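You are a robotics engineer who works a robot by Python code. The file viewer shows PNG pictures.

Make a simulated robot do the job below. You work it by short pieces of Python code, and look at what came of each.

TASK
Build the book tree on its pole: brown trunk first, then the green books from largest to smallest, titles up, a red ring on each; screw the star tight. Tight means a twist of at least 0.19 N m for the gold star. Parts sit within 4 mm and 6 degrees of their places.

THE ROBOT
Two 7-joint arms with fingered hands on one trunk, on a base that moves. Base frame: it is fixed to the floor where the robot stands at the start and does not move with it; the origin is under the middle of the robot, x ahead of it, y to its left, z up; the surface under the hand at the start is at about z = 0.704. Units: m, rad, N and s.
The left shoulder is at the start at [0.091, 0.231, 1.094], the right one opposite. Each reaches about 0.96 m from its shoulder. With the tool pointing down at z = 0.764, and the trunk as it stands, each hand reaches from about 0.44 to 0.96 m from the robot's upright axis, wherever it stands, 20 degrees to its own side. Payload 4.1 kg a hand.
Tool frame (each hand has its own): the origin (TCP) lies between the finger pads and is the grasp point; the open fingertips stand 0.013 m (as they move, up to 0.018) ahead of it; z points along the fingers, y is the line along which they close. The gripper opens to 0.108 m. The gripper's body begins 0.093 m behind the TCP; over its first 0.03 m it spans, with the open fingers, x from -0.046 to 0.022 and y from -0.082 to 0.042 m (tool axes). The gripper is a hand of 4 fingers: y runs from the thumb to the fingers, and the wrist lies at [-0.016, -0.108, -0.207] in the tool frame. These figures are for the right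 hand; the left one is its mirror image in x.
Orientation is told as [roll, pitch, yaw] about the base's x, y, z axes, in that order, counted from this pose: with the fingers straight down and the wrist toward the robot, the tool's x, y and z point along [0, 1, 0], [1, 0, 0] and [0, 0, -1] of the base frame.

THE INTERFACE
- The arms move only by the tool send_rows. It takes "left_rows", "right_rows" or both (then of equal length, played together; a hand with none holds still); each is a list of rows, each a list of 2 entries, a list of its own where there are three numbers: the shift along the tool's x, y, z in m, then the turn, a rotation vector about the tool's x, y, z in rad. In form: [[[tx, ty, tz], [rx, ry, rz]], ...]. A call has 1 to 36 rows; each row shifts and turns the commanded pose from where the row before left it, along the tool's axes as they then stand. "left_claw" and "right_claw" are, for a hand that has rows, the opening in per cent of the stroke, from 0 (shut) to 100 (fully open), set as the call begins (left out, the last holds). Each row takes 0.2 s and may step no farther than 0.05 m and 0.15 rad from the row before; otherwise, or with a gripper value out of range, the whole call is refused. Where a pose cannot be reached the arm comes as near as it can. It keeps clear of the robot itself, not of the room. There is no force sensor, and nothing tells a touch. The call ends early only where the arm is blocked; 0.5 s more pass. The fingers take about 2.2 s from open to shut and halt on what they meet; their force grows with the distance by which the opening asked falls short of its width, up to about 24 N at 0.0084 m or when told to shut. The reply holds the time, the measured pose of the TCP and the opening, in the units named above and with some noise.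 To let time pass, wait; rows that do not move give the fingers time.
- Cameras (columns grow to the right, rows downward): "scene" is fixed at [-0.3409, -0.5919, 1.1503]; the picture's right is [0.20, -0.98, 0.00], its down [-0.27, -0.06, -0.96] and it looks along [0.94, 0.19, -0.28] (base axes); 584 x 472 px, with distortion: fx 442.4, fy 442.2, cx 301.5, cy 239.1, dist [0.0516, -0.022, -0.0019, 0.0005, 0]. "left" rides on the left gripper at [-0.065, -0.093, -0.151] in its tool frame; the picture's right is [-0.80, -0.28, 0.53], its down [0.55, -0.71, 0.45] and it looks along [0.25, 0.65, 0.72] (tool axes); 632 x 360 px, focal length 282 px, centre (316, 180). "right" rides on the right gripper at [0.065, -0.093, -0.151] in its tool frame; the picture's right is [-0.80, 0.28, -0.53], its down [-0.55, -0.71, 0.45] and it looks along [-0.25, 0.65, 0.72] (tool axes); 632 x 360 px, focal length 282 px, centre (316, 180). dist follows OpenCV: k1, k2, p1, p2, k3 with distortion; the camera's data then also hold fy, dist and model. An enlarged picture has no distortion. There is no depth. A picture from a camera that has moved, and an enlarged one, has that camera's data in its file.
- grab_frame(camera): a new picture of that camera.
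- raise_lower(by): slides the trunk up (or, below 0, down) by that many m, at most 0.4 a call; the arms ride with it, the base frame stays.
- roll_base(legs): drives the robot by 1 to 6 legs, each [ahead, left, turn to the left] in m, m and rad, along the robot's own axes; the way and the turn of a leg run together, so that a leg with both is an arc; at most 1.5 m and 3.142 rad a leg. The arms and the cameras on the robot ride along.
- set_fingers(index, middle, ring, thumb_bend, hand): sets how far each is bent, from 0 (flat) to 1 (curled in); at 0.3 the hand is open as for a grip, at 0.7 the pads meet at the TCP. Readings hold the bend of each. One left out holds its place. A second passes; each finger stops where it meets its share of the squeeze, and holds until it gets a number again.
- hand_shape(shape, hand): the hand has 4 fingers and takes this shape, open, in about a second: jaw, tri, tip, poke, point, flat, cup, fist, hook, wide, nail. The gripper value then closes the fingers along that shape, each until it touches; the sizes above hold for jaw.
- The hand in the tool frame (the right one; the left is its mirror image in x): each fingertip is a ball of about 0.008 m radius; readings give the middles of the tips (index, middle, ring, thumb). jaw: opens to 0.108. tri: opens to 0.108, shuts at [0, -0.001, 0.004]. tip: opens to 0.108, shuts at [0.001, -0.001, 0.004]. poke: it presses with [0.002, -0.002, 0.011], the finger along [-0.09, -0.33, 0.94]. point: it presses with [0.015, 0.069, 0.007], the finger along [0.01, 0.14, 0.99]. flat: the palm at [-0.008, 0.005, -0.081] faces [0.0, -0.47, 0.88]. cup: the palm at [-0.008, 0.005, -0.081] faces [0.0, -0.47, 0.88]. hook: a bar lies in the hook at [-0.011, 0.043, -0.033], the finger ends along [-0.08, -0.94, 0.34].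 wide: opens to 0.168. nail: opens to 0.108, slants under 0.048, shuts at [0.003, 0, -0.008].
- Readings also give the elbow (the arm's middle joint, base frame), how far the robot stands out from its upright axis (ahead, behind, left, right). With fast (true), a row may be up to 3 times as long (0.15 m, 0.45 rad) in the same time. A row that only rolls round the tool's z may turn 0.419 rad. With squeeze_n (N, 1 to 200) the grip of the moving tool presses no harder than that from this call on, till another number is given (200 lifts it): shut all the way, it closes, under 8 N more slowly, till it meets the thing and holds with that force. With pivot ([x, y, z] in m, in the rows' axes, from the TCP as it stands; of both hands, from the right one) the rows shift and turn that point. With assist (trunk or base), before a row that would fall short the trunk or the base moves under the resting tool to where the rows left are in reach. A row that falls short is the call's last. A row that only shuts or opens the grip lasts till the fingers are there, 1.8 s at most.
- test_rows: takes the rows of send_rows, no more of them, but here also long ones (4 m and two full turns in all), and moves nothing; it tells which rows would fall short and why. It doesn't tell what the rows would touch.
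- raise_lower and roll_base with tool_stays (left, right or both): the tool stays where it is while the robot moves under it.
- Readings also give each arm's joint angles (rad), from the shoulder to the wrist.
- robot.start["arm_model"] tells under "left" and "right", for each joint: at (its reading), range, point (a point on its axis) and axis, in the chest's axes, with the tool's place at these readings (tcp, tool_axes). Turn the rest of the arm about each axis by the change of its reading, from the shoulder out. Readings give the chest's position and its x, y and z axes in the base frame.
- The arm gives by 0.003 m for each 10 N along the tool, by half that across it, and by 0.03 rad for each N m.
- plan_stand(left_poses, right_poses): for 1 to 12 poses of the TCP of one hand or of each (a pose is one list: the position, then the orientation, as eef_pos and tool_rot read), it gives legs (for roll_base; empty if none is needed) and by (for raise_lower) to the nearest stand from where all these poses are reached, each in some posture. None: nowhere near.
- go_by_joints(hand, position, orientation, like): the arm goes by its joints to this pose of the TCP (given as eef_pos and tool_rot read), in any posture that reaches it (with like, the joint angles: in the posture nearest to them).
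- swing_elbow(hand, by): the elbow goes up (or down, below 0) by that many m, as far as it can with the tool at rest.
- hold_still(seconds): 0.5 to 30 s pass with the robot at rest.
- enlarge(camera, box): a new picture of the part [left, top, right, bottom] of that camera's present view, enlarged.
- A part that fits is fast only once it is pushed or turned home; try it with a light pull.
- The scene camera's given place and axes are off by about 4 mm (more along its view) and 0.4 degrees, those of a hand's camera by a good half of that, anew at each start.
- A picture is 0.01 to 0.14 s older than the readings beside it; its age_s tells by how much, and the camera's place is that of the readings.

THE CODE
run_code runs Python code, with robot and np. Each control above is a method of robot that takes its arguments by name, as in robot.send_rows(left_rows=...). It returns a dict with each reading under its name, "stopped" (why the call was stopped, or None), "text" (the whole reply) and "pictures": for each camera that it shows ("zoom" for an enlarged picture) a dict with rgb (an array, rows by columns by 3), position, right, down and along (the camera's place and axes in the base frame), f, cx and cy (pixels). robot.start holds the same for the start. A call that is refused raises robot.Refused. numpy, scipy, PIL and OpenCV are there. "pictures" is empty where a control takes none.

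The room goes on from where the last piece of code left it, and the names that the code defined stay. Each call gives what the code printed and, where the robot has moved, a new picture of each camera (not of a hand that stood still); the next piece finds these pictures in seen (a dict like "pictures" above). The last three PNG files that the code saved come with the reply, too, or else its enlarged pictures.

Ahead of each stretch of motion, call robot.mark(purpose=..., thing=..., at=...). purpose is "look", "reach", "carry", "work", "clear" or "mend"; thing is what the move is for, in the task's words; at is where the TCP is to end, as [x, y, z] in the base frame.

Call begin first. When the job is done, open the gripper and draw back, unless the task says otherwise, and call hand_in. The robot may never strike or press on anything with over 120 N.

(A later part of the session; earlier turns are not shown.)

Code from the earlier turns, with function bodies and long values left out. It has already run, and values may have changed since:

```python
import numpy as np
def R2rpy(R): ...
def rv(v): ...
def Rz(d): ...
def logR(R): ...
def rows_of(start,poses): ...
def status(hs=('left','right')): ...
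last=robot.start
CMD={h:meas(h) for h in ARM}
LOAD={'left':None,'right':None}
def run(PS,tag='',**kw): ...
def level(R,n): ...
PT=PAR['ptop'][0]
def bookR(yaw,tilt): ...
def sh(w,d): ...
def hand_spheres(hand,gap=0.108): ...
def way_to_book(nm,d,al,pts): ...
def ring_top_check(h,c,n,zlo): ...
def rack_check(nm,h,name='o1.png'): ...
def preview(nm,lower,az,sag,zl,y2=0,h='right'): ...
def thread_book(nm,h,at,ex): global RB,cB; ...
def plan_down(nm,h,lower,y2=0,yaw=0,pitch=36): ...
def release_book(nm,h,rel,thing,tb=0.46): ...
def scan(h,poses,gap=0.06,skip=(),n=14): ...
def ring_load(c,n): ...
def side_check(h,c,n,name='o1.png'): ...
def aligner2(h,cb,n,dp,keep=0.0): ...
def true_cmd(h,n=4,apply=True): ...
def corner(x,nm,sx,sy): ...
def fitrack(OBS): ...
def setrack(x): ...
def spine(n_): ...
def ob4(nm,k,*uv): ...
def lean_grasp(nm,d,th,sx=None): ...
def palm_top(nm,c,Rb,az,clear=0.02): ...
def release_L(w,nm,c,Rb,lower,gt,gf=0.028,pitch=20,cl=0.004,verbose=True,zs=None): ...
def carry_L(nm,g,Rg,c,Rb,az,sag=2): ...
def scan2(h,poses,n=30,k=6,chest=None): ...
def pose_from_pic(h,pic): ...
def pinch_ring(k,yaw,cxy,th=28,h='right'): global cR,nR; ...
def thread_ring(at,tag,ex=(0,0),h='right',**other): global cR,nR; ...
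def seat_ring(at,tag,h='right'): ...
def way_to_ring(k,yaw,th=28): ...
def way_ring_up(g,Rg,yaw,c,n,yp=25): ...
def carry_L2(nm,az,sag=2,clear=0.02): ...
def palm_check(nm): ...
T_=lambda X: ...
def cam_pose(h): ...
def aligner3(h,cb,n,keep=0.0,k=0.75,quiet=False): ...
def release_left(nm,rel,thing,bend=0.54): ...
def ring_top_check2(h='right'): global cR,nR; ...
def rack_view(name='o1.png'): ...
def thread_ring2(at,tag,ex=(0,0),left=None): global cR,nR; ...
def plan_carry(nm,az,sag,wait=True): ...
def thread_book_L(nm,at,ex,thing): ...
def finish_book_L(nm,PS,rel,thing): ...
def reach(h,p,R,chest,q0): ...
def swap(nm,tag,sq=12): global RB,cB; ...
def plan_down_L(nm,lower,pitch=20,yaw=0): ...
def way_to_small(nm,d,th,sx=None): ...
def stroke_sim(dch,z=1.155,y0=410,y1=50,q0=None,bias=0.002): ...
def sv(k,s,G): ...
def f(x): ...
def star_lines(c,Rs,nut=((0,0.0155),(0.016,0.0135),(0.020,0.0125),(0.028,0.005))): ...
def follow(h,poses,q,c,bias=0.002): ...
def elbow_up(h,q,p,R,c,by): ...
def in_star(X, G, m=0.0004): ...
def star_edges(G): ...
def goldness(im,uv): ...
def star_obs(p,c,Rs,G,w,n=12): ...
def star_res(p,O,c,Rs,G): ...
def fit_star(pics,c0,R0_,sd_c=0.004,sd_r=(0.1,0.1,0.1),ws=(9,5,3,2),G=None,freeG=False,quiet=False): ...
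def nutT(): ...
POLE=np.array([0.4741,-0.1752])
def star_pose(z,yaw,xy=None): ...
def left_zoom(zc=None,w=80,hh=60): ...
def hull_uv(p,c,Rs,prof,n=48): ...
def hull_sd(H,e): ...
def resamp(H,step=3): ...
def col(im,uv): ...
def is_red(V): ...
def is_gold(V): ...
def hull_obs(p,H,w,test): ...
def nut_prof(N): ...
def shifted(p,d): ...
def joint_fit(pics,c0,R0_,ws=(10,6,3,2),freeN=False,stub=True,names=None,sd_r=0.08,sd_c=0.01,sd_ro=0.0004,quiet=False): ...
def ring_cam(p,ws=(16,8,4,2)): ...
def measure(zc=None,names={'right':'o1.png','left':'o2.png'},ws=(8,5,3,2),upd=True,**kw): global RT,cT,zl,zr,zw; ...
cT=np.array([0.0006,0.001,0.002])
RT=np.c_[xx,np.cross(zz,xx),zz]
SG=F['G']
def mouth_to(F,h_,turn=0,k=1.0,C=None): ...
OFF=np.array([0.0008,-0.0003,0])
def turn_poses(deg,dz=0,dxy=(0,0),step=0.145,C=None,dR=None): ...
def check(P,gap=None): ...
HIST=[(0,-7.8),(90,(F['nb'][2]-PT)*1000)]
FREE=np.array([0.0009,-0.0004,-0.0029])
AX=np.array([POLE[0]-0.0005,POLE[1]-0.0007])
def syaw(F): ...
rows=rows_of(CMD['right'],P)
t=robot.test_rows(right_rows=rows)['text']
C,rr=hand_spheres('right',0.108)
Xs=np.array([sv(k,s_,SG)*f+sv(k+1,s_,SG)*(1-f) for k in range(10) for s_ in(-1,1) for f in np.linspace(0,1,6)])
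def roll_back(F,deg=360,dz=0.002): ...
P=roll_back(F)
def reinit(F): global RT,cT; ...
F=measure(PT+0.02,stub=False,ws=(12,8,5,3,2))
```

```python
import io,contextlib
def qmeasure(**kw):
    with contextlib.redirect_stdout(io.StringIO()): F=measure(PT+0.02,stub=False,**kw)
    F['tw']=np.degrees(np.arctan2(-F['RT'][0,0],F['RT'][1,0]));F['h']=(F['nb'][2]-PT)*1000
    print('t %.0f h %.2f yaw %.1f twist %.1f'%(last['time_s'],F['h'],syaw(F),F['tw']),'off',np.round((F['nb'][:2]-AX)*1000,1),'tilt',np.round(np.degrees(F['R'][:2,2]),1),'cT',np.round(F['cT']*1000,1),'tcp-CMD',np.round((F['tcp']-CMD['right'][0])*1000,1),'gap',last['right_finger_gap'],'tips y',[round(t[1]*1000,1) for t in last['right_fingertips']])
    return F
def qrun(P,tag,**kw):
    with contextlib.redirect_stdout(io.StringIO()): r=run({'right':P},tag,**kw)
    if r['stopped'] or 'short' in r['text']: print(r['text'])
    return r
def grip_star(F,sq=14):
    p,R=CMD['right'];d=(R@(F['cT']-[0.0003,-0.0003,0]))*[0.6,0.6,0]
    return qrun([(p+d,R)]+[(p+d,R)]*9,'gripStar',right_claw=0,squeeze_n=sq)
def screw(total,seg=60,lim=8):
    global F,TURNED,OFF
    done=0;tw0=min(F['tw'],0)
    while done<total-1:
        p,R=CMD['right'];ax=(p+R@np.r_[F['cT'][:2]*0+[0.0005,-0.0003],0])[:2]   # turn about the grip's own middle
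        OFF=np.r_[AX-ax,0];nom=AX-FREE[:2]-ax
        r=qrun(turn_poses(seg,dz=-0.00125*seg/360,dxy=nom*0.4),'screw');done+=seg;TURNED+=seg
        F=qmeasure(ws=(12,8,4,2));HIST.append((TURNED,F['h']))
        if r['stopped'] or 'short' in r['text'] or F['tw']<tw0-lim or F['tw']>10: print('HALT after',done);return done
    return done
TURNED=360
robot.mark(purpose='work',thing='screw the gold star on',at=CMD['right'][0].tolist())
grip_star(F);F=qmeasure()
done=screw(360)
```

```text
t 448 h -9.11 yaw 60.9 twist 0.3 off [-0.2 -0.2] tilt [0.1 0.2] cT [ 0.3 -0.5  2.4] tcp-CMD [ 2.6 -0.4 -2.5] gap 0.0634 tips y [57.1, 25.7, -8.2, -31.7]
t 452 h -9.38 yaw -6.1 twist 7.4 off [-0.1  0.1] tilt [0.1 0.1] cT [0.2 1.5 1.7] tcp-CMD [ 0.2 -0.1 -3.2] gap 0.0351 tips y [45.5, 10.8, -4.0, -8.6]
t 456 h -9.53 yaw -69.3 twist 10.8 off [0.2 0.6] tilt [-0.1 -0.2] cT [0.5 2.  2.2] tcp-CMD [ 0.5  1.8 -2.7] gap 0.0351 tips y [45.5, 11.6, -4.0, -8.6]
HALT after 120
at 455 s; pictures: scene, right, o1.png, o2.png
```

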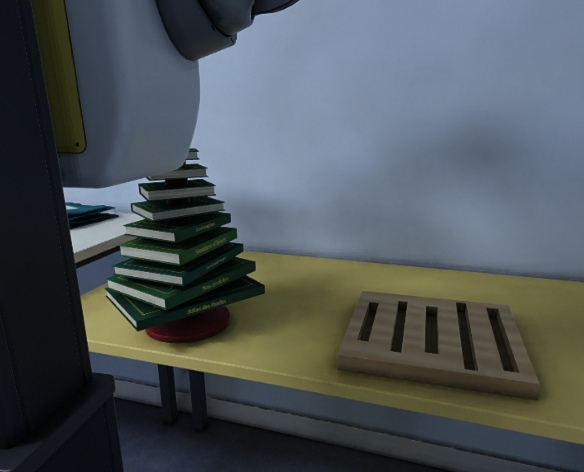

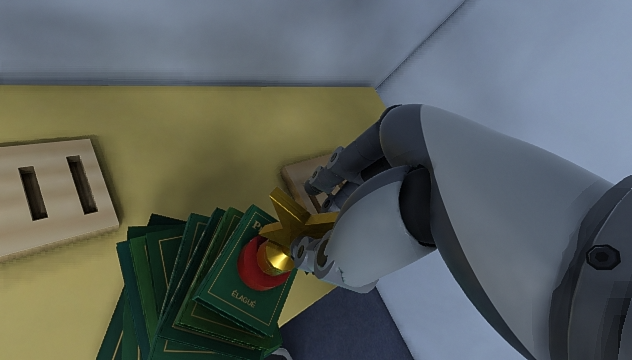

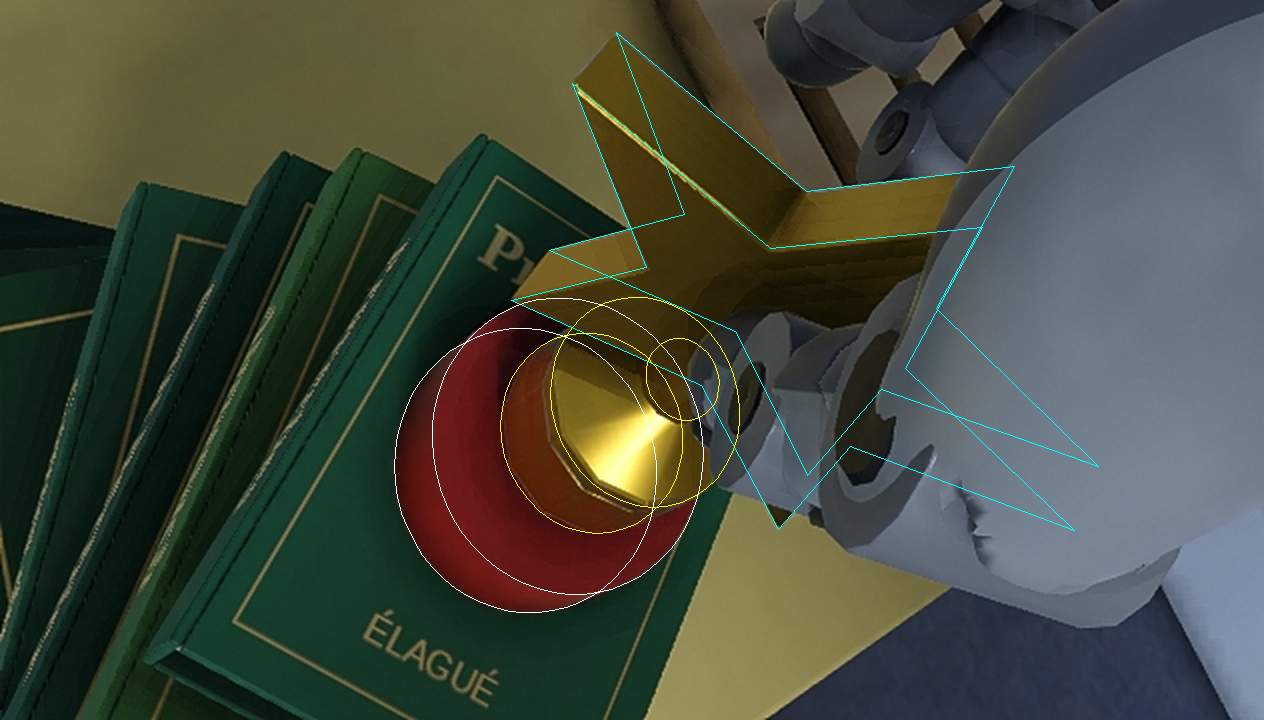

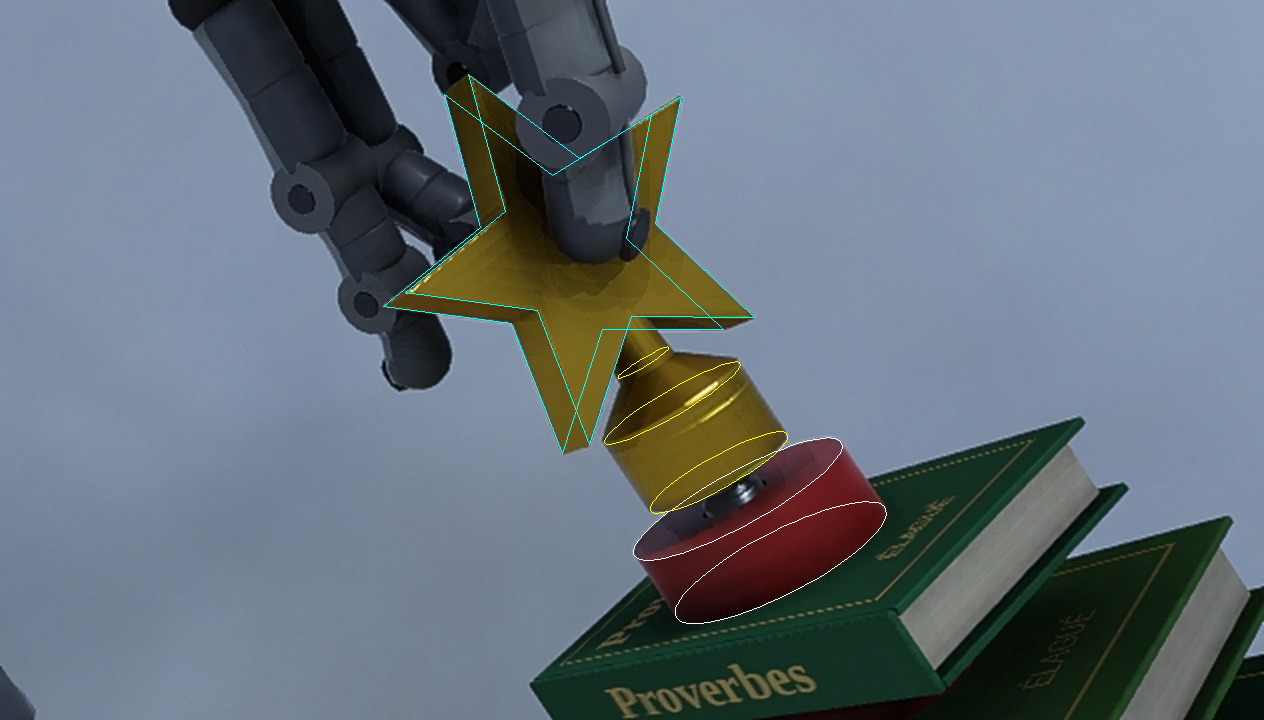

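```python
print(last['right_fingertips'],last['right_bend'],last['right_shape'] if 'right_shape' in last else '')
def screw(total,seg=60,lim=8,**kw):
    global F,TURNED,OFF
    done=0
    while done<total-1:
        p,R=CMD['right'];ax=(p+R@np.array([0.0005,-0.0003,0]))[:2]   # turn about the grip's own middle
        OFF=np.r_[AX-ax,0];nom=AX-FREE[:2]-ax
        r=qrun(turn_poses(seg,dz=-0.00125*seg/360,dxy=nom*0.4),'screw',**kw);kw={};done+=seg;TURNED+=seg
        F=qmeasure(ws=(16,12,8,4,2));HIST.append((TURNED,F['h']))
        if r['stopped'] or 'short' in r['text'] or F['tw']<-lim or F['tw']>22: print('HALT after',done);return done
    return done
done+=screw(60,right_claw=0,squeeze_n=14)
print(last['right_fingertips'],last['right_bend'])
```

```text
[[0.0091, 0.0455, 0.0076], [-0.0088, 0.0116, 0.0038], [-0.0268, -0.004, -0.0707], [0.0012, -0.0086, 0.0022]] [0.38, 0.68, 1.0, 0.63] tri
t 458 h -9.82 yaw -128.2 twist 9.2 off [ 0.3 -0.1] tilt [-0.2 -0.1] cT [0.8 1.8 2.8] tcp-CMD [ 2.1  1.3 -2.2] gap 0.0362 tips y [45.5, 9.5, -4.0, -8.6]
[[0.0091, 0.0455, 0.0076], [-0.0106, 0.0095, 0.0036], [-0.0268, -0.004, -0.0707], [0.0012, -0.0086, 0.0022]] [0.38, 0.69, 1.0, 0.63]
at 458 s; pictures: scene, right, o1.png, o2.png
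```

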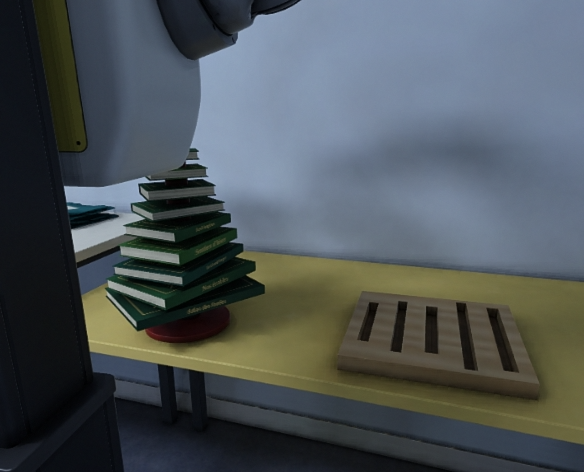

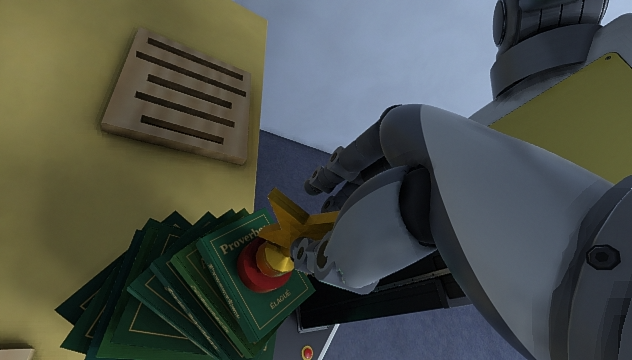

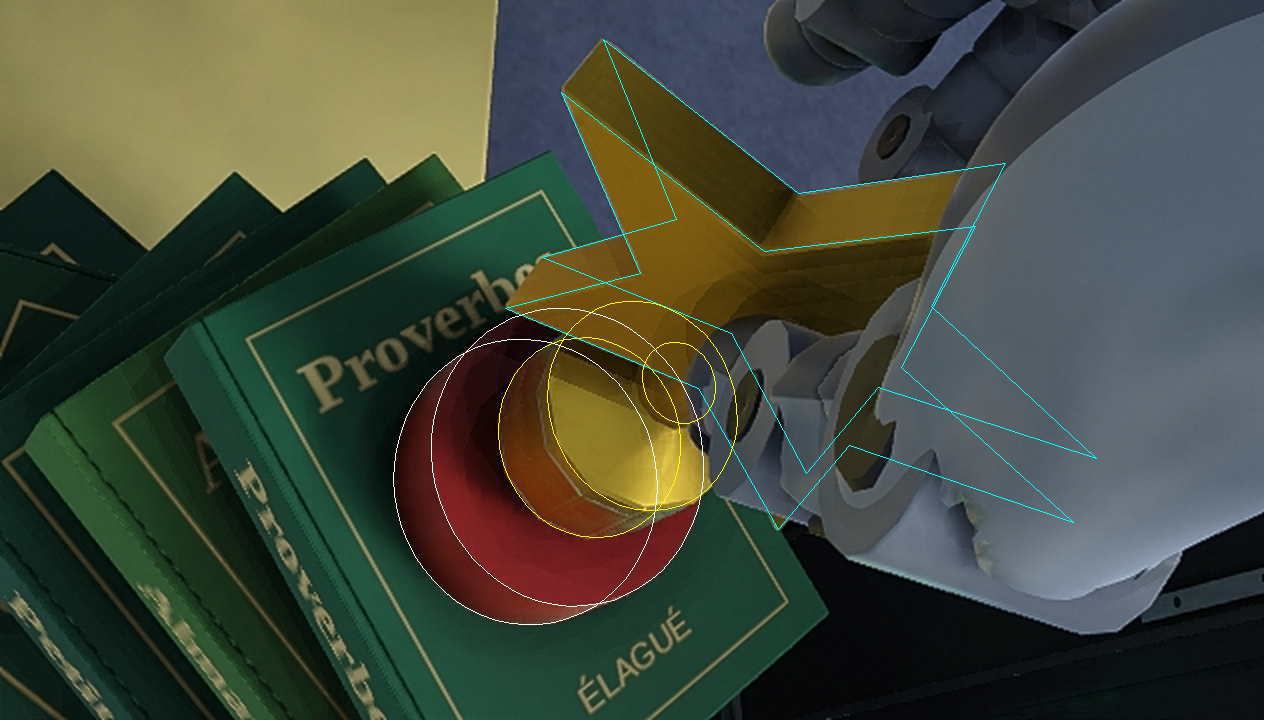

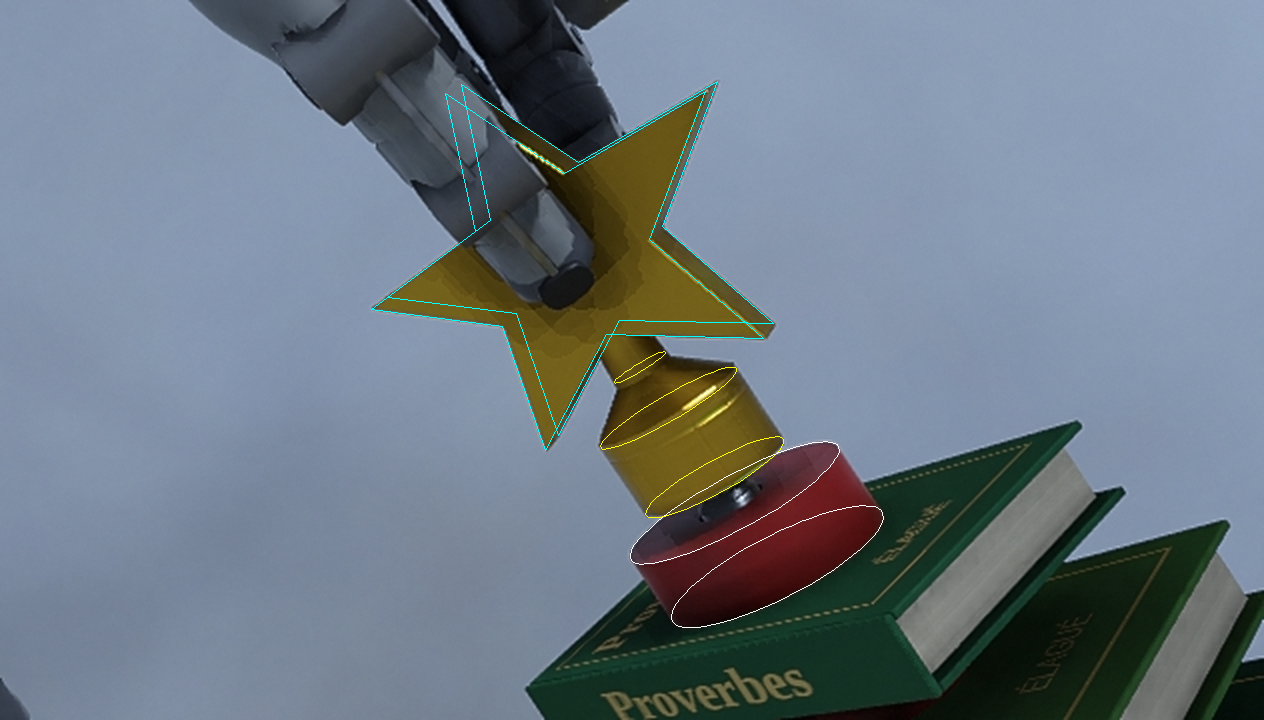

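```python
done+=screw(180,lim=0)
print(done,TURNED,last['right_joint angles'])
```

```text
t 460 h -9.98 yaw 176.4 twist 4.7 off [0.3 0.1] tilt [-0.2  0.2] cT [1.1 0.  3.6] tcp-CMD [ 1.6  0.5 -1.3] gap 0.036 tips y [45.5, 8.9, -4.0, -10.8]
t 462 h -10.23 yaw 114.1 twist 7.1 off [ 0.2 -0. ] tilt [0.  0.1] cT [1.3 0.1 3. ] tcp-CMD [ 2.1 -0.3 -1.9] gap 0.0364 tips y [46.1, 8.9, -4.0, -10.8]
t 465 h -10.49 yaw 56.6 twist 4.4 off [ 0. -0.] tilt [-0.1 -0. ] cT [1.4 0.2 3.8] tcp-CMD [ 1.4 -1.4 -1.2] gap 0.0364 tips y [46.1, 10.5, -4.0, -10.8]
360 720 [2.443, 0.735, -2.337, 2.344, 0.302, -0.185, 2.058]
at 465 s; pictures: scene, right, o1.png, o2.png
```

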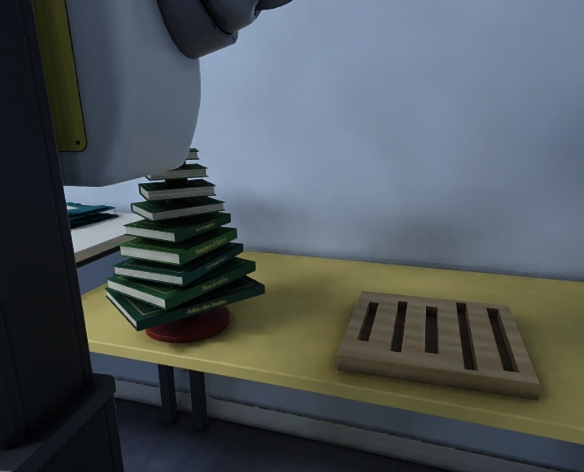

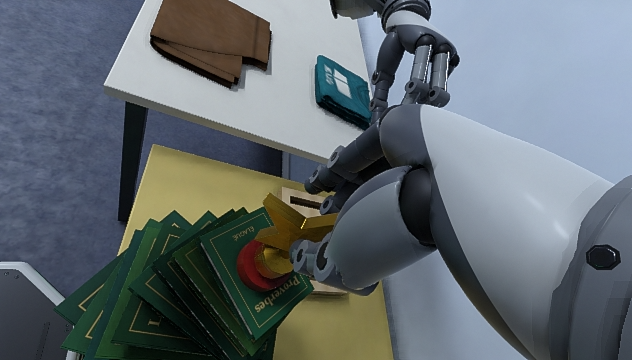

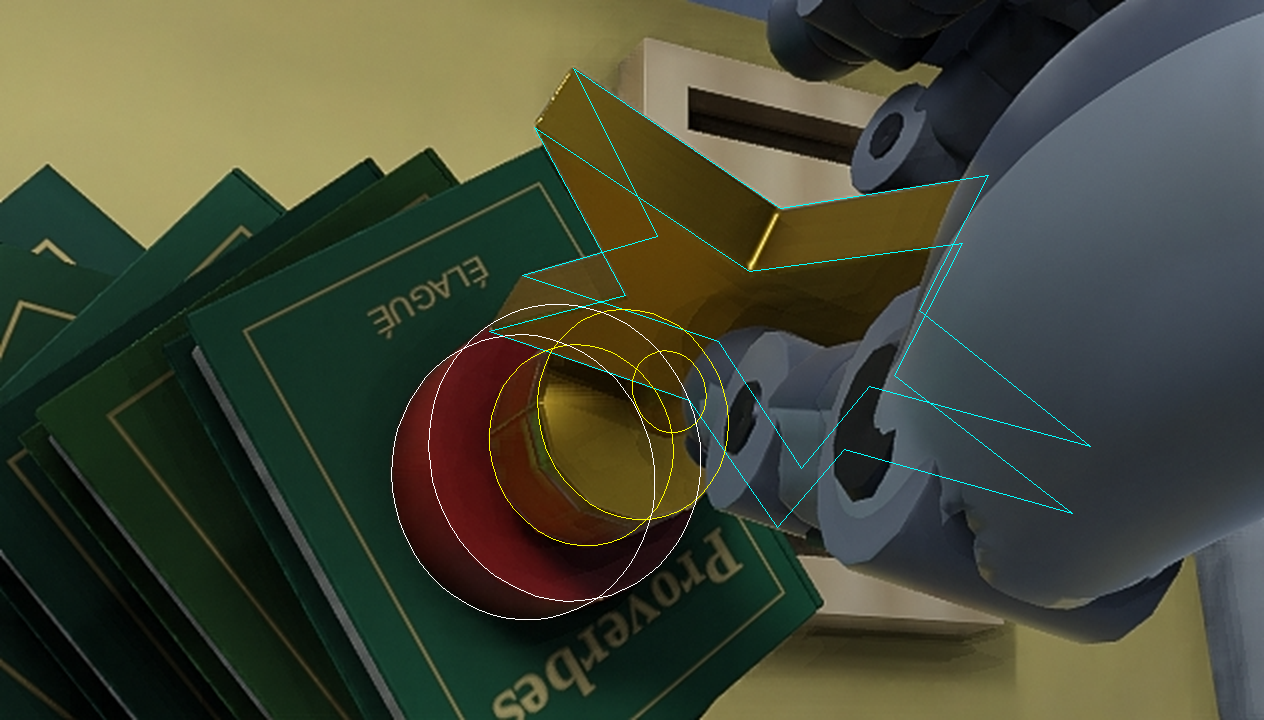

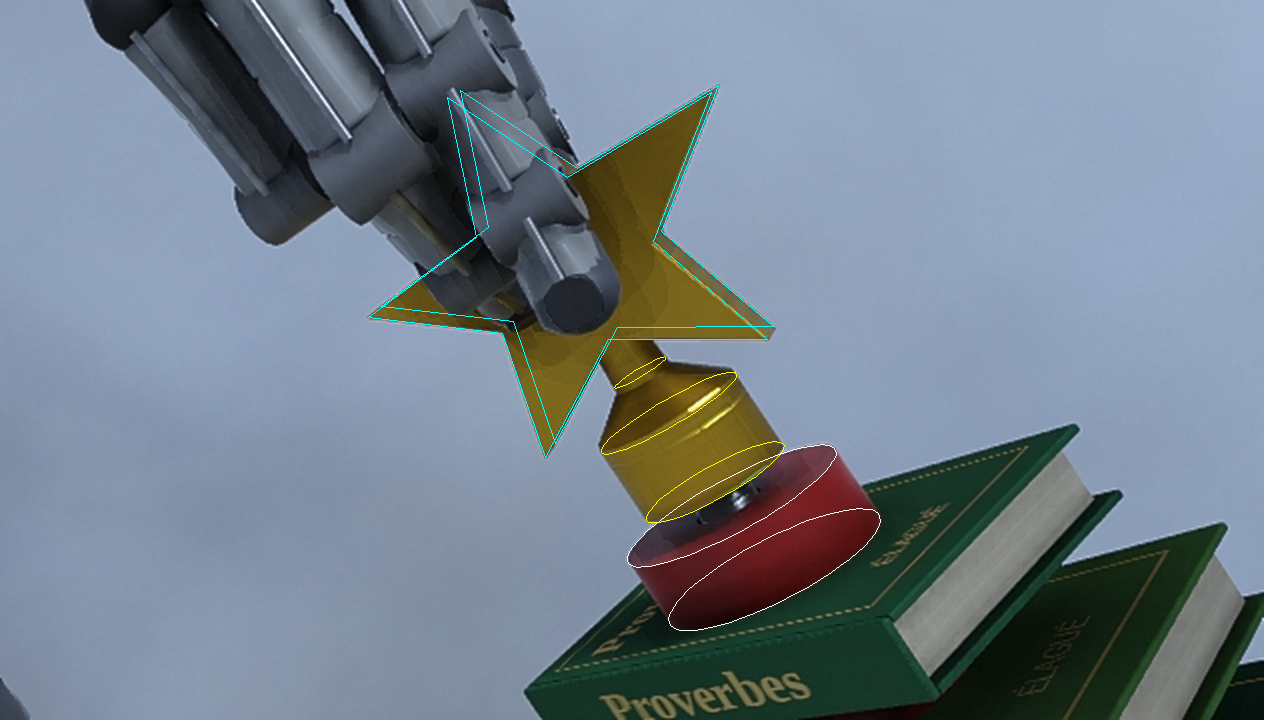

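```python
def cycle(sq=14,total=360,seg=60,lim=8):
    global F
    P=roll_back(F)
    robot.mark(purpose='work',thing='screw the gold star on (roll back for the next turn)',at=P[-1][0].tolist())
    r=qrun(P,'back',right_claw=96)
    if r['stopped'] or 'short' in r['text']: return
    reinit(F);F=qmeasure(ws=(14,10,6,3,2))
    if np.abs(F['cT'][:2]).max()>0.005 or abs(F['tw'])>8: print('check');return
    robot.mark(purpose='work',thing='screw the gold star on',at=CMD['right'][0].tolist())
    p,R=CMD['right'];d=(R@(F['cT']-[0.0003,-0.0003,0]))*[0.6,0.6,0]
    qrun([(p+d,R)]*6,'near',right_claw=20)
    qrun([(p+d,R)]*2,'gripStar',right_claw=0,squeeze_n=sq);F=qmeasure()
    if last['right_finger_gap']>0.012: print('not closed');return
    return screw(total,seg,lim)
done=cycle()
```

```text
t 472 h -10.37 yaw 56.4 twist -0.0 off [-0.1 -0.1] tilt [0. 0.] cT [ 0.7 -0.6  2.8] tcp-CMD [ 1.8 -0.5 -2. ] gap 0.1052 tips y [57.7, 58.9, -8.1, -58.8]
t 477 h -10.41 yaw 56.5 twist -0.2 off [ 0.1 -0.1] tilt [-0.1  0. ] cT [ 0.5 -1.   2. ] tcp-CMD [ 2.2  0.1 -2.8] gap 0.0064 tips y [9.0, 9.0, -6.4, -12.0]
t 479 h -10.71 yaw 0.6 twist -4.1 off [-0.1  0.3] tilt [ 0.1 -0.2] cT [ 0.8 -0.6  2.9] tcp-CMD [ 1.7 -0.7 -2. ] gap 0.0053 tips y [9.0, 10.1, -4.4, -12.0]
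t 481 h -10.80 yaw -58.3 twist -5.5 off [0.3 0.5] tilt [-0.  -0.1] cT [ 0.8 -0.6  2.5] tcp-CMD [ 1.3 -0.4 -2.3] gap 0.005 tips y [9.0, 10.1, -4.4, -12.0]
t 484 h -11.14 yaw -117.2 twist -6.3 off [ 0.4 -0.1] tilt [-0.1  0.1] cT [ 0.8 -0.1  3. ] tcp-CMD [ 1.1 -0.1 -2. ] gap 0.005 tips y [10.1, 11.1, -4.4, -10.5]
t 486 h -11.34 yaw -177.0 twist -6.5 off [ 0.1 -0.1] tilt [-0.1 -0. ] cT [ 1.  -0.2  4. ] tcp-CMD [ 1.3 -0.1 -1. ] gap 0.0051 tips y [8.0, 10.0, -4.4, -11.8]
t 488 h -11.56 yaw 123.6 twist -7.3 off [ 0.1 -0.3] tilt [0.1 0. ] cT [ 1.5 -1.1  2.7] tcp-CMD [ 1.7  0.5 -2.2] gap 0.0057 tips y [8.0, 10.0, -4.4, -11.8]
t 490 h -11.70 yaw 63.4 twist -7.2 off [ 0.1 -0.1] tilt [-0. -0.] cT [ 1.6 -1.4  2.6] tcp-CMD [ 2.6 -0.3 -2.3] gap 0.0057 tips y [8.0, 10.0, -4.4, -11.8]
at 490 s; pictures: scene, right, o1.png, o2.png
```

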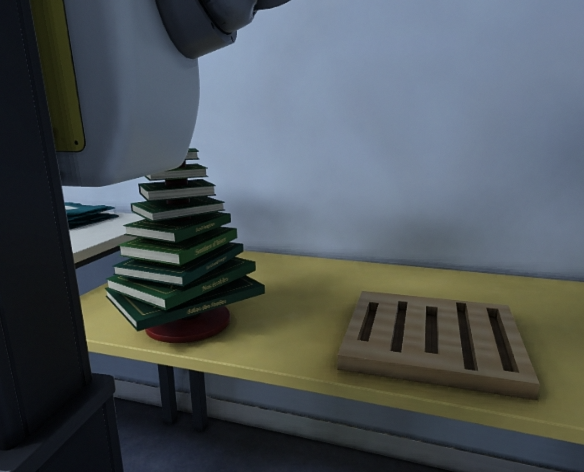

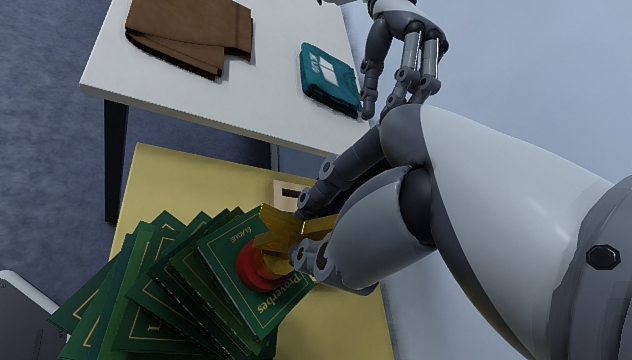

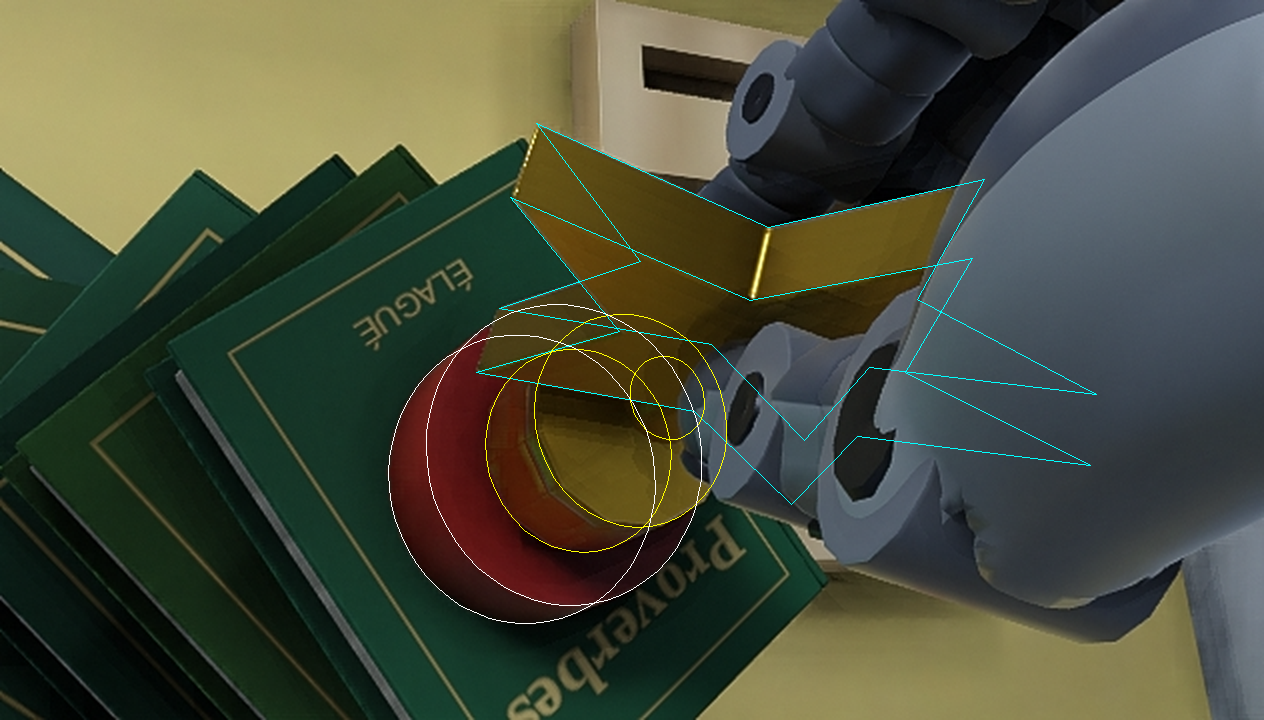

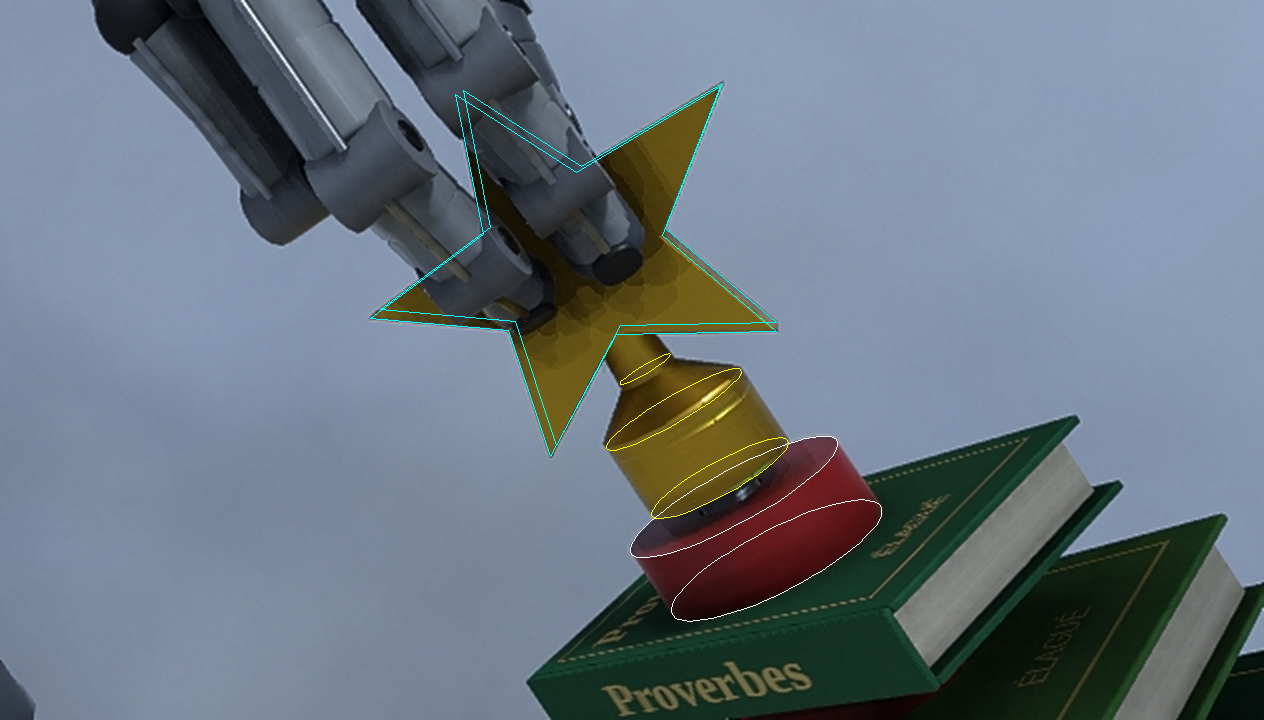

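```python
done=cycle(lim=11)
```

```text
t 497 h -11.63 yaw 63.2 twist 0.1 off [ 0.1 -0.1] tilt [-0.1 -0. ] cT [ 2.2 -0.1  4.5] tcp-CMD [ 2.9 -1.3 -0.3] gap 0.1048 tips y [59.2, 58.8, -9.1, -59.2]
t 501 h -11.63 yaw 63.3 twist -0.2 off [ 0.1 -0. ] tilt [-0.1  0.1] cT [ 0.7 -0.6  3.9] tcp-CMD [ 2.7 -0.7 -0.9] gap 0.0072 tips y [9.0, 9.6, -5.7, -11.9]
t 504 h -11.81 yaw 4.9 twist -1.6 off [0.1 0.1] tilt [-0.1  0. ] cT [ 0.6 -0.5  4.3] tcp-CMD [ 2.1 -0.7 -0.5] gap 0.0065 tips y [9.0, 9.6, -4.0, -11.9]
t 506 h -12.01 yaw -52.9 twist -3.6 off [0.3 0.5] tilt [-0.2 -0.1] cT [ 0.9 -0.3  3.7] tcp-CMD [ 1.2 -0.4 -1.1] gap 0.0067 tips y [9.0, 11.5, -4.0, -11.5]
t 508 h -12.23 yaw -112.3 twist -4.5 off [0.6 0.1] tilt [-0.3  0. ] cT [1.  0.1 4.3] tcp-CMD [ 1.3  0.3 -0.5] gap 0.007 tips y [10.0, 11.5, -4.0, -11.5]
t 511 h -12.52 yaw -171.8 twist -5.0 off [ 0.4 -0.3] tilt [-0.3  0.1] cT [ 1.4 -0.   5.2] tcp-CMD [1.5 0.3 0.3] gap 0.0063 tips y [9.0, 9.9, -4.0, -11.5]
t 513 h -12.74 yaw 128.4 twist -5.6 off [ 0.2 -0.3] tilt [-0.   0.1] cT [ 1.5 -0.7  4.8] tcp-CMD [ 1.8  0.3 -0.1] gap 0.0062 tips y [9.0, 9.9, -4.0, -12.4]
t 515 h -12.98 yaw 77.2 twist -13.6 off [-0.2 -0.5] tilt [-0.   0.2] cT [ 1.5 -1.6  5.3] tcp-CMD [2.3 0.  0.4] gap 0.0067 tips y [7.0, 10.0, -4.0, -12.9]
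HALT after 360
at 515 s; pictures: scene, right, o1.png, o2.png
```

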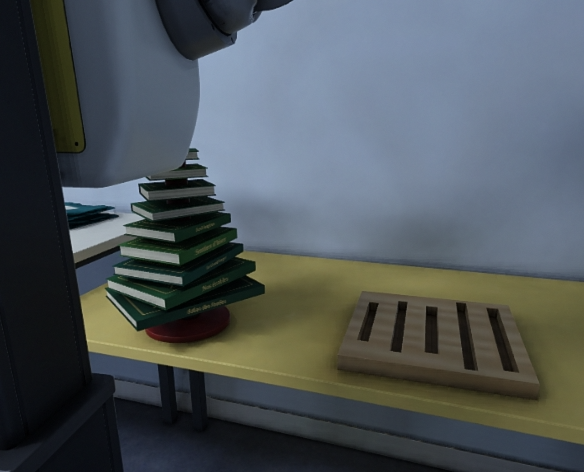

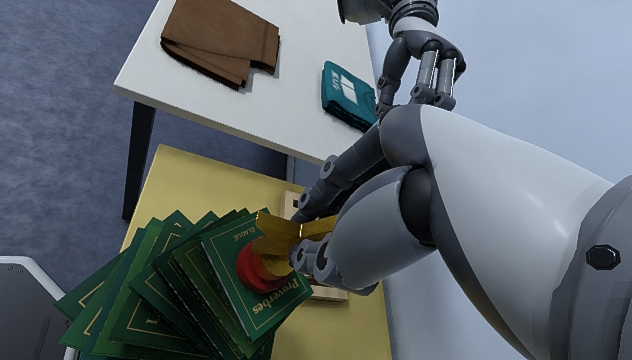

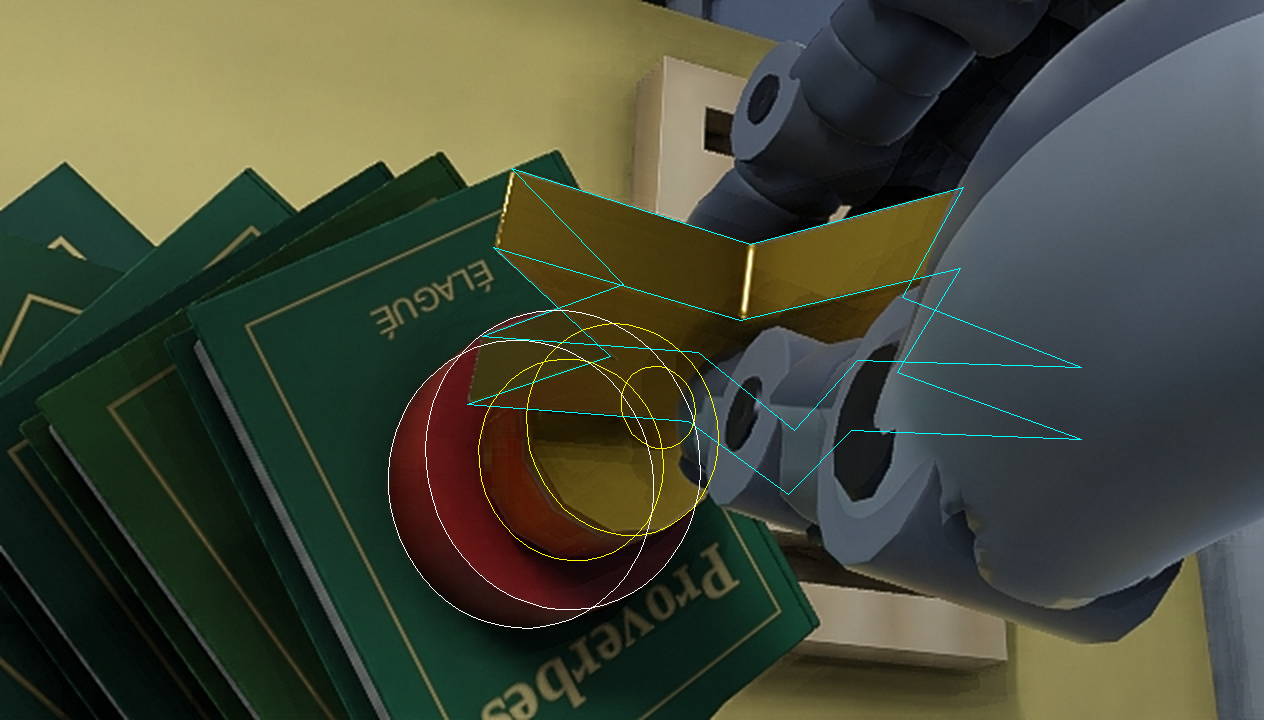

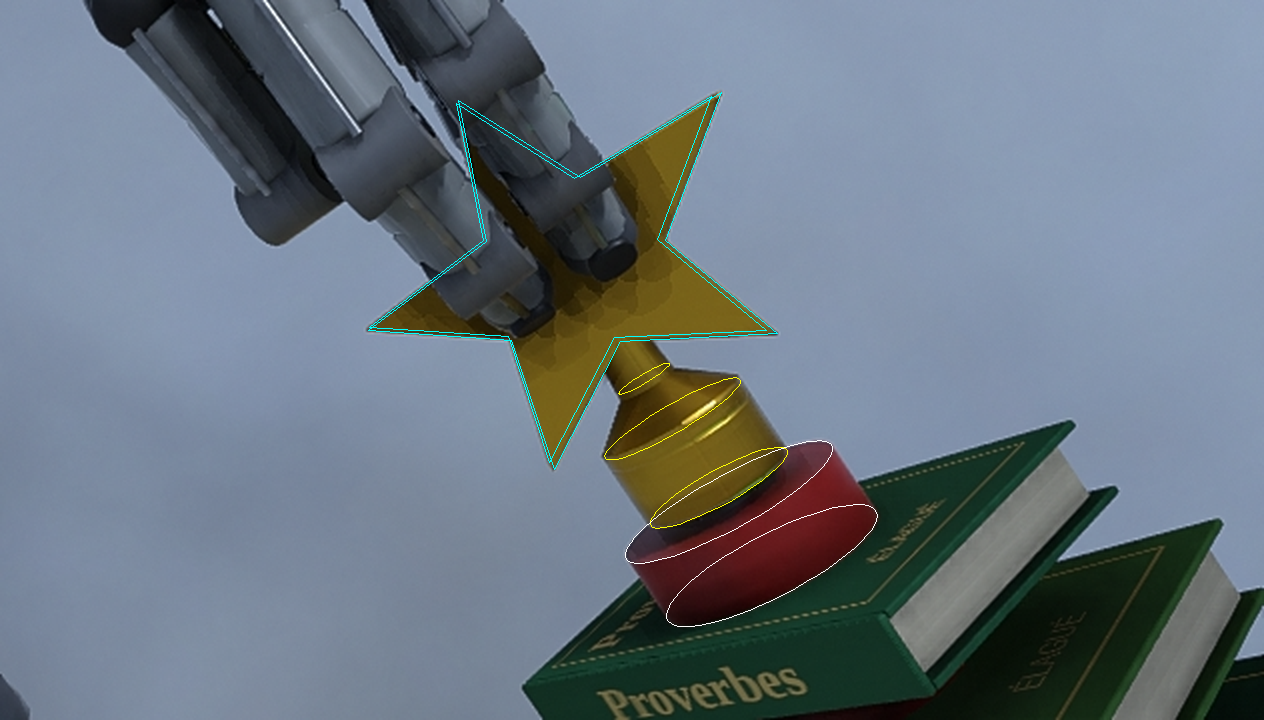

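```python
p,R=CMD['right'];ax=(p+R@np.array([0.0005,-0.0003,0]))[:2];OFF=np.r_[AX-ax,0]
for a in (30,60,90):
    P=turn_poses(a);print(a);check(P)
    t=robot.test_rows(right_rows=rows_of(CMD['right'],P))['text'];print('\n'.join(l for l in t.split('\n') if 'fingertips' not in l))
print(last['right_joint angles'],last['right_fingertips'],last['right_bend'])
```

```text
30
right 5 rows err 0.0000 margin 0.07 maxdq 0.09 end q [ 2.6   0.59 -2.37  2.44  0.55 -0.44  2.41] elbow [ 0.33 -0.45  1.63]
     []
arm-arm 0.131
every row is in reach
60
right 9 rows err 0.0000 margin 0.05 maxdq 0.15 end q [ 2.81  0.36 -2.34  2.45  1.07 -0.49  2.66] elbow [ 0.26 -0.35  1.65]
     []
arm-arm 0.131
every row is in reach
90
right 12 rows err 0.0000 margin 0.00 maxdq 0.29 end q [ 2.95  0.15 -2.21  2.31  1.97 -0.57  2.49] elbow [ 0.2  -0.27  1.63]
     []
arm-arm 0.131
every row is in reach
[2.44, 0.733, -2.346, 2.316, 0.237, -0.134, 2.08] [[0.0084, 0.007, 0.0045], [-0.0087, 0.01, 0.0041], [-0.027, -0.004, -0.0716], [-0.0005, -0.0129, 0.0024]] [0.7, 0.68, 1.0, 0.67]
at 515 s; pictures: scene
```

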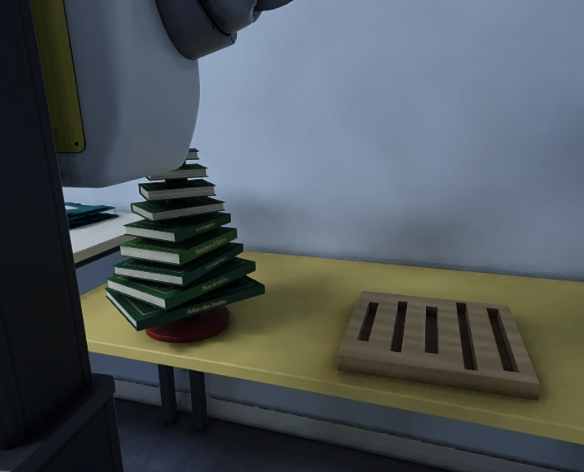

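```python
robot.mark(purpose='work',thing='tighten the gold star',at=CMD['right'][0].tolist())
P=[CMD['right']]+turn_poses(25,step=0.09)
r=qrun(P,'tight1',right_claw=0,squeeze_n=200);TURNED+=25
y0=syaw(F);F0=F
RT=RT@Rz(8)
F=qmeasure(ws=(24,18,12,8,4,2),sd_r=0.3);print(last['right_fingertips'],last['right_bend'],last['right_joint angles']);status(['right'])
```

```text
t 517 h -12.92 yaw 65.0 twist -26.4 off [ 0.1 -0.2] tilt [-0.1  0.3] cT [ 2.8 -1.9  5.1] tcp-CMD [ 3.7 -1.2  0.3] gap 0.0053 tips y [6.2, 13.1, -4.0, -12.9]
[[0.0105, 0.0062, 0.0024], [-0.0059, 0.0131, 0.0046], [-0.027, -0.004, -0.0716], [-0.0005, -0.0129, 0.0024]] [0.71, 0.66, 1.0, 0.67] [2.576, 0.623, -2.365, 2.428, 0.503, -0.405, 2.342]
right [ 0.4751 -0.1759  1.1583] [-0.001  0.002  0.674] gap 0.0053 q [ 2.58  0.62 -2.37  2.43  0.5  -0.4   2.34] elbow [ 0.34 -0.47  1.62]
    off cmd [ 1.9 -0.2  3.8] [-0.12  0.05  0.22]
t 517.2 chest [0.0442, -0.2327, 1.2718] base [0.0362, -0.2393, -0.0]
at 517 s; pictures: scene, right, o1.png, o2.png
```

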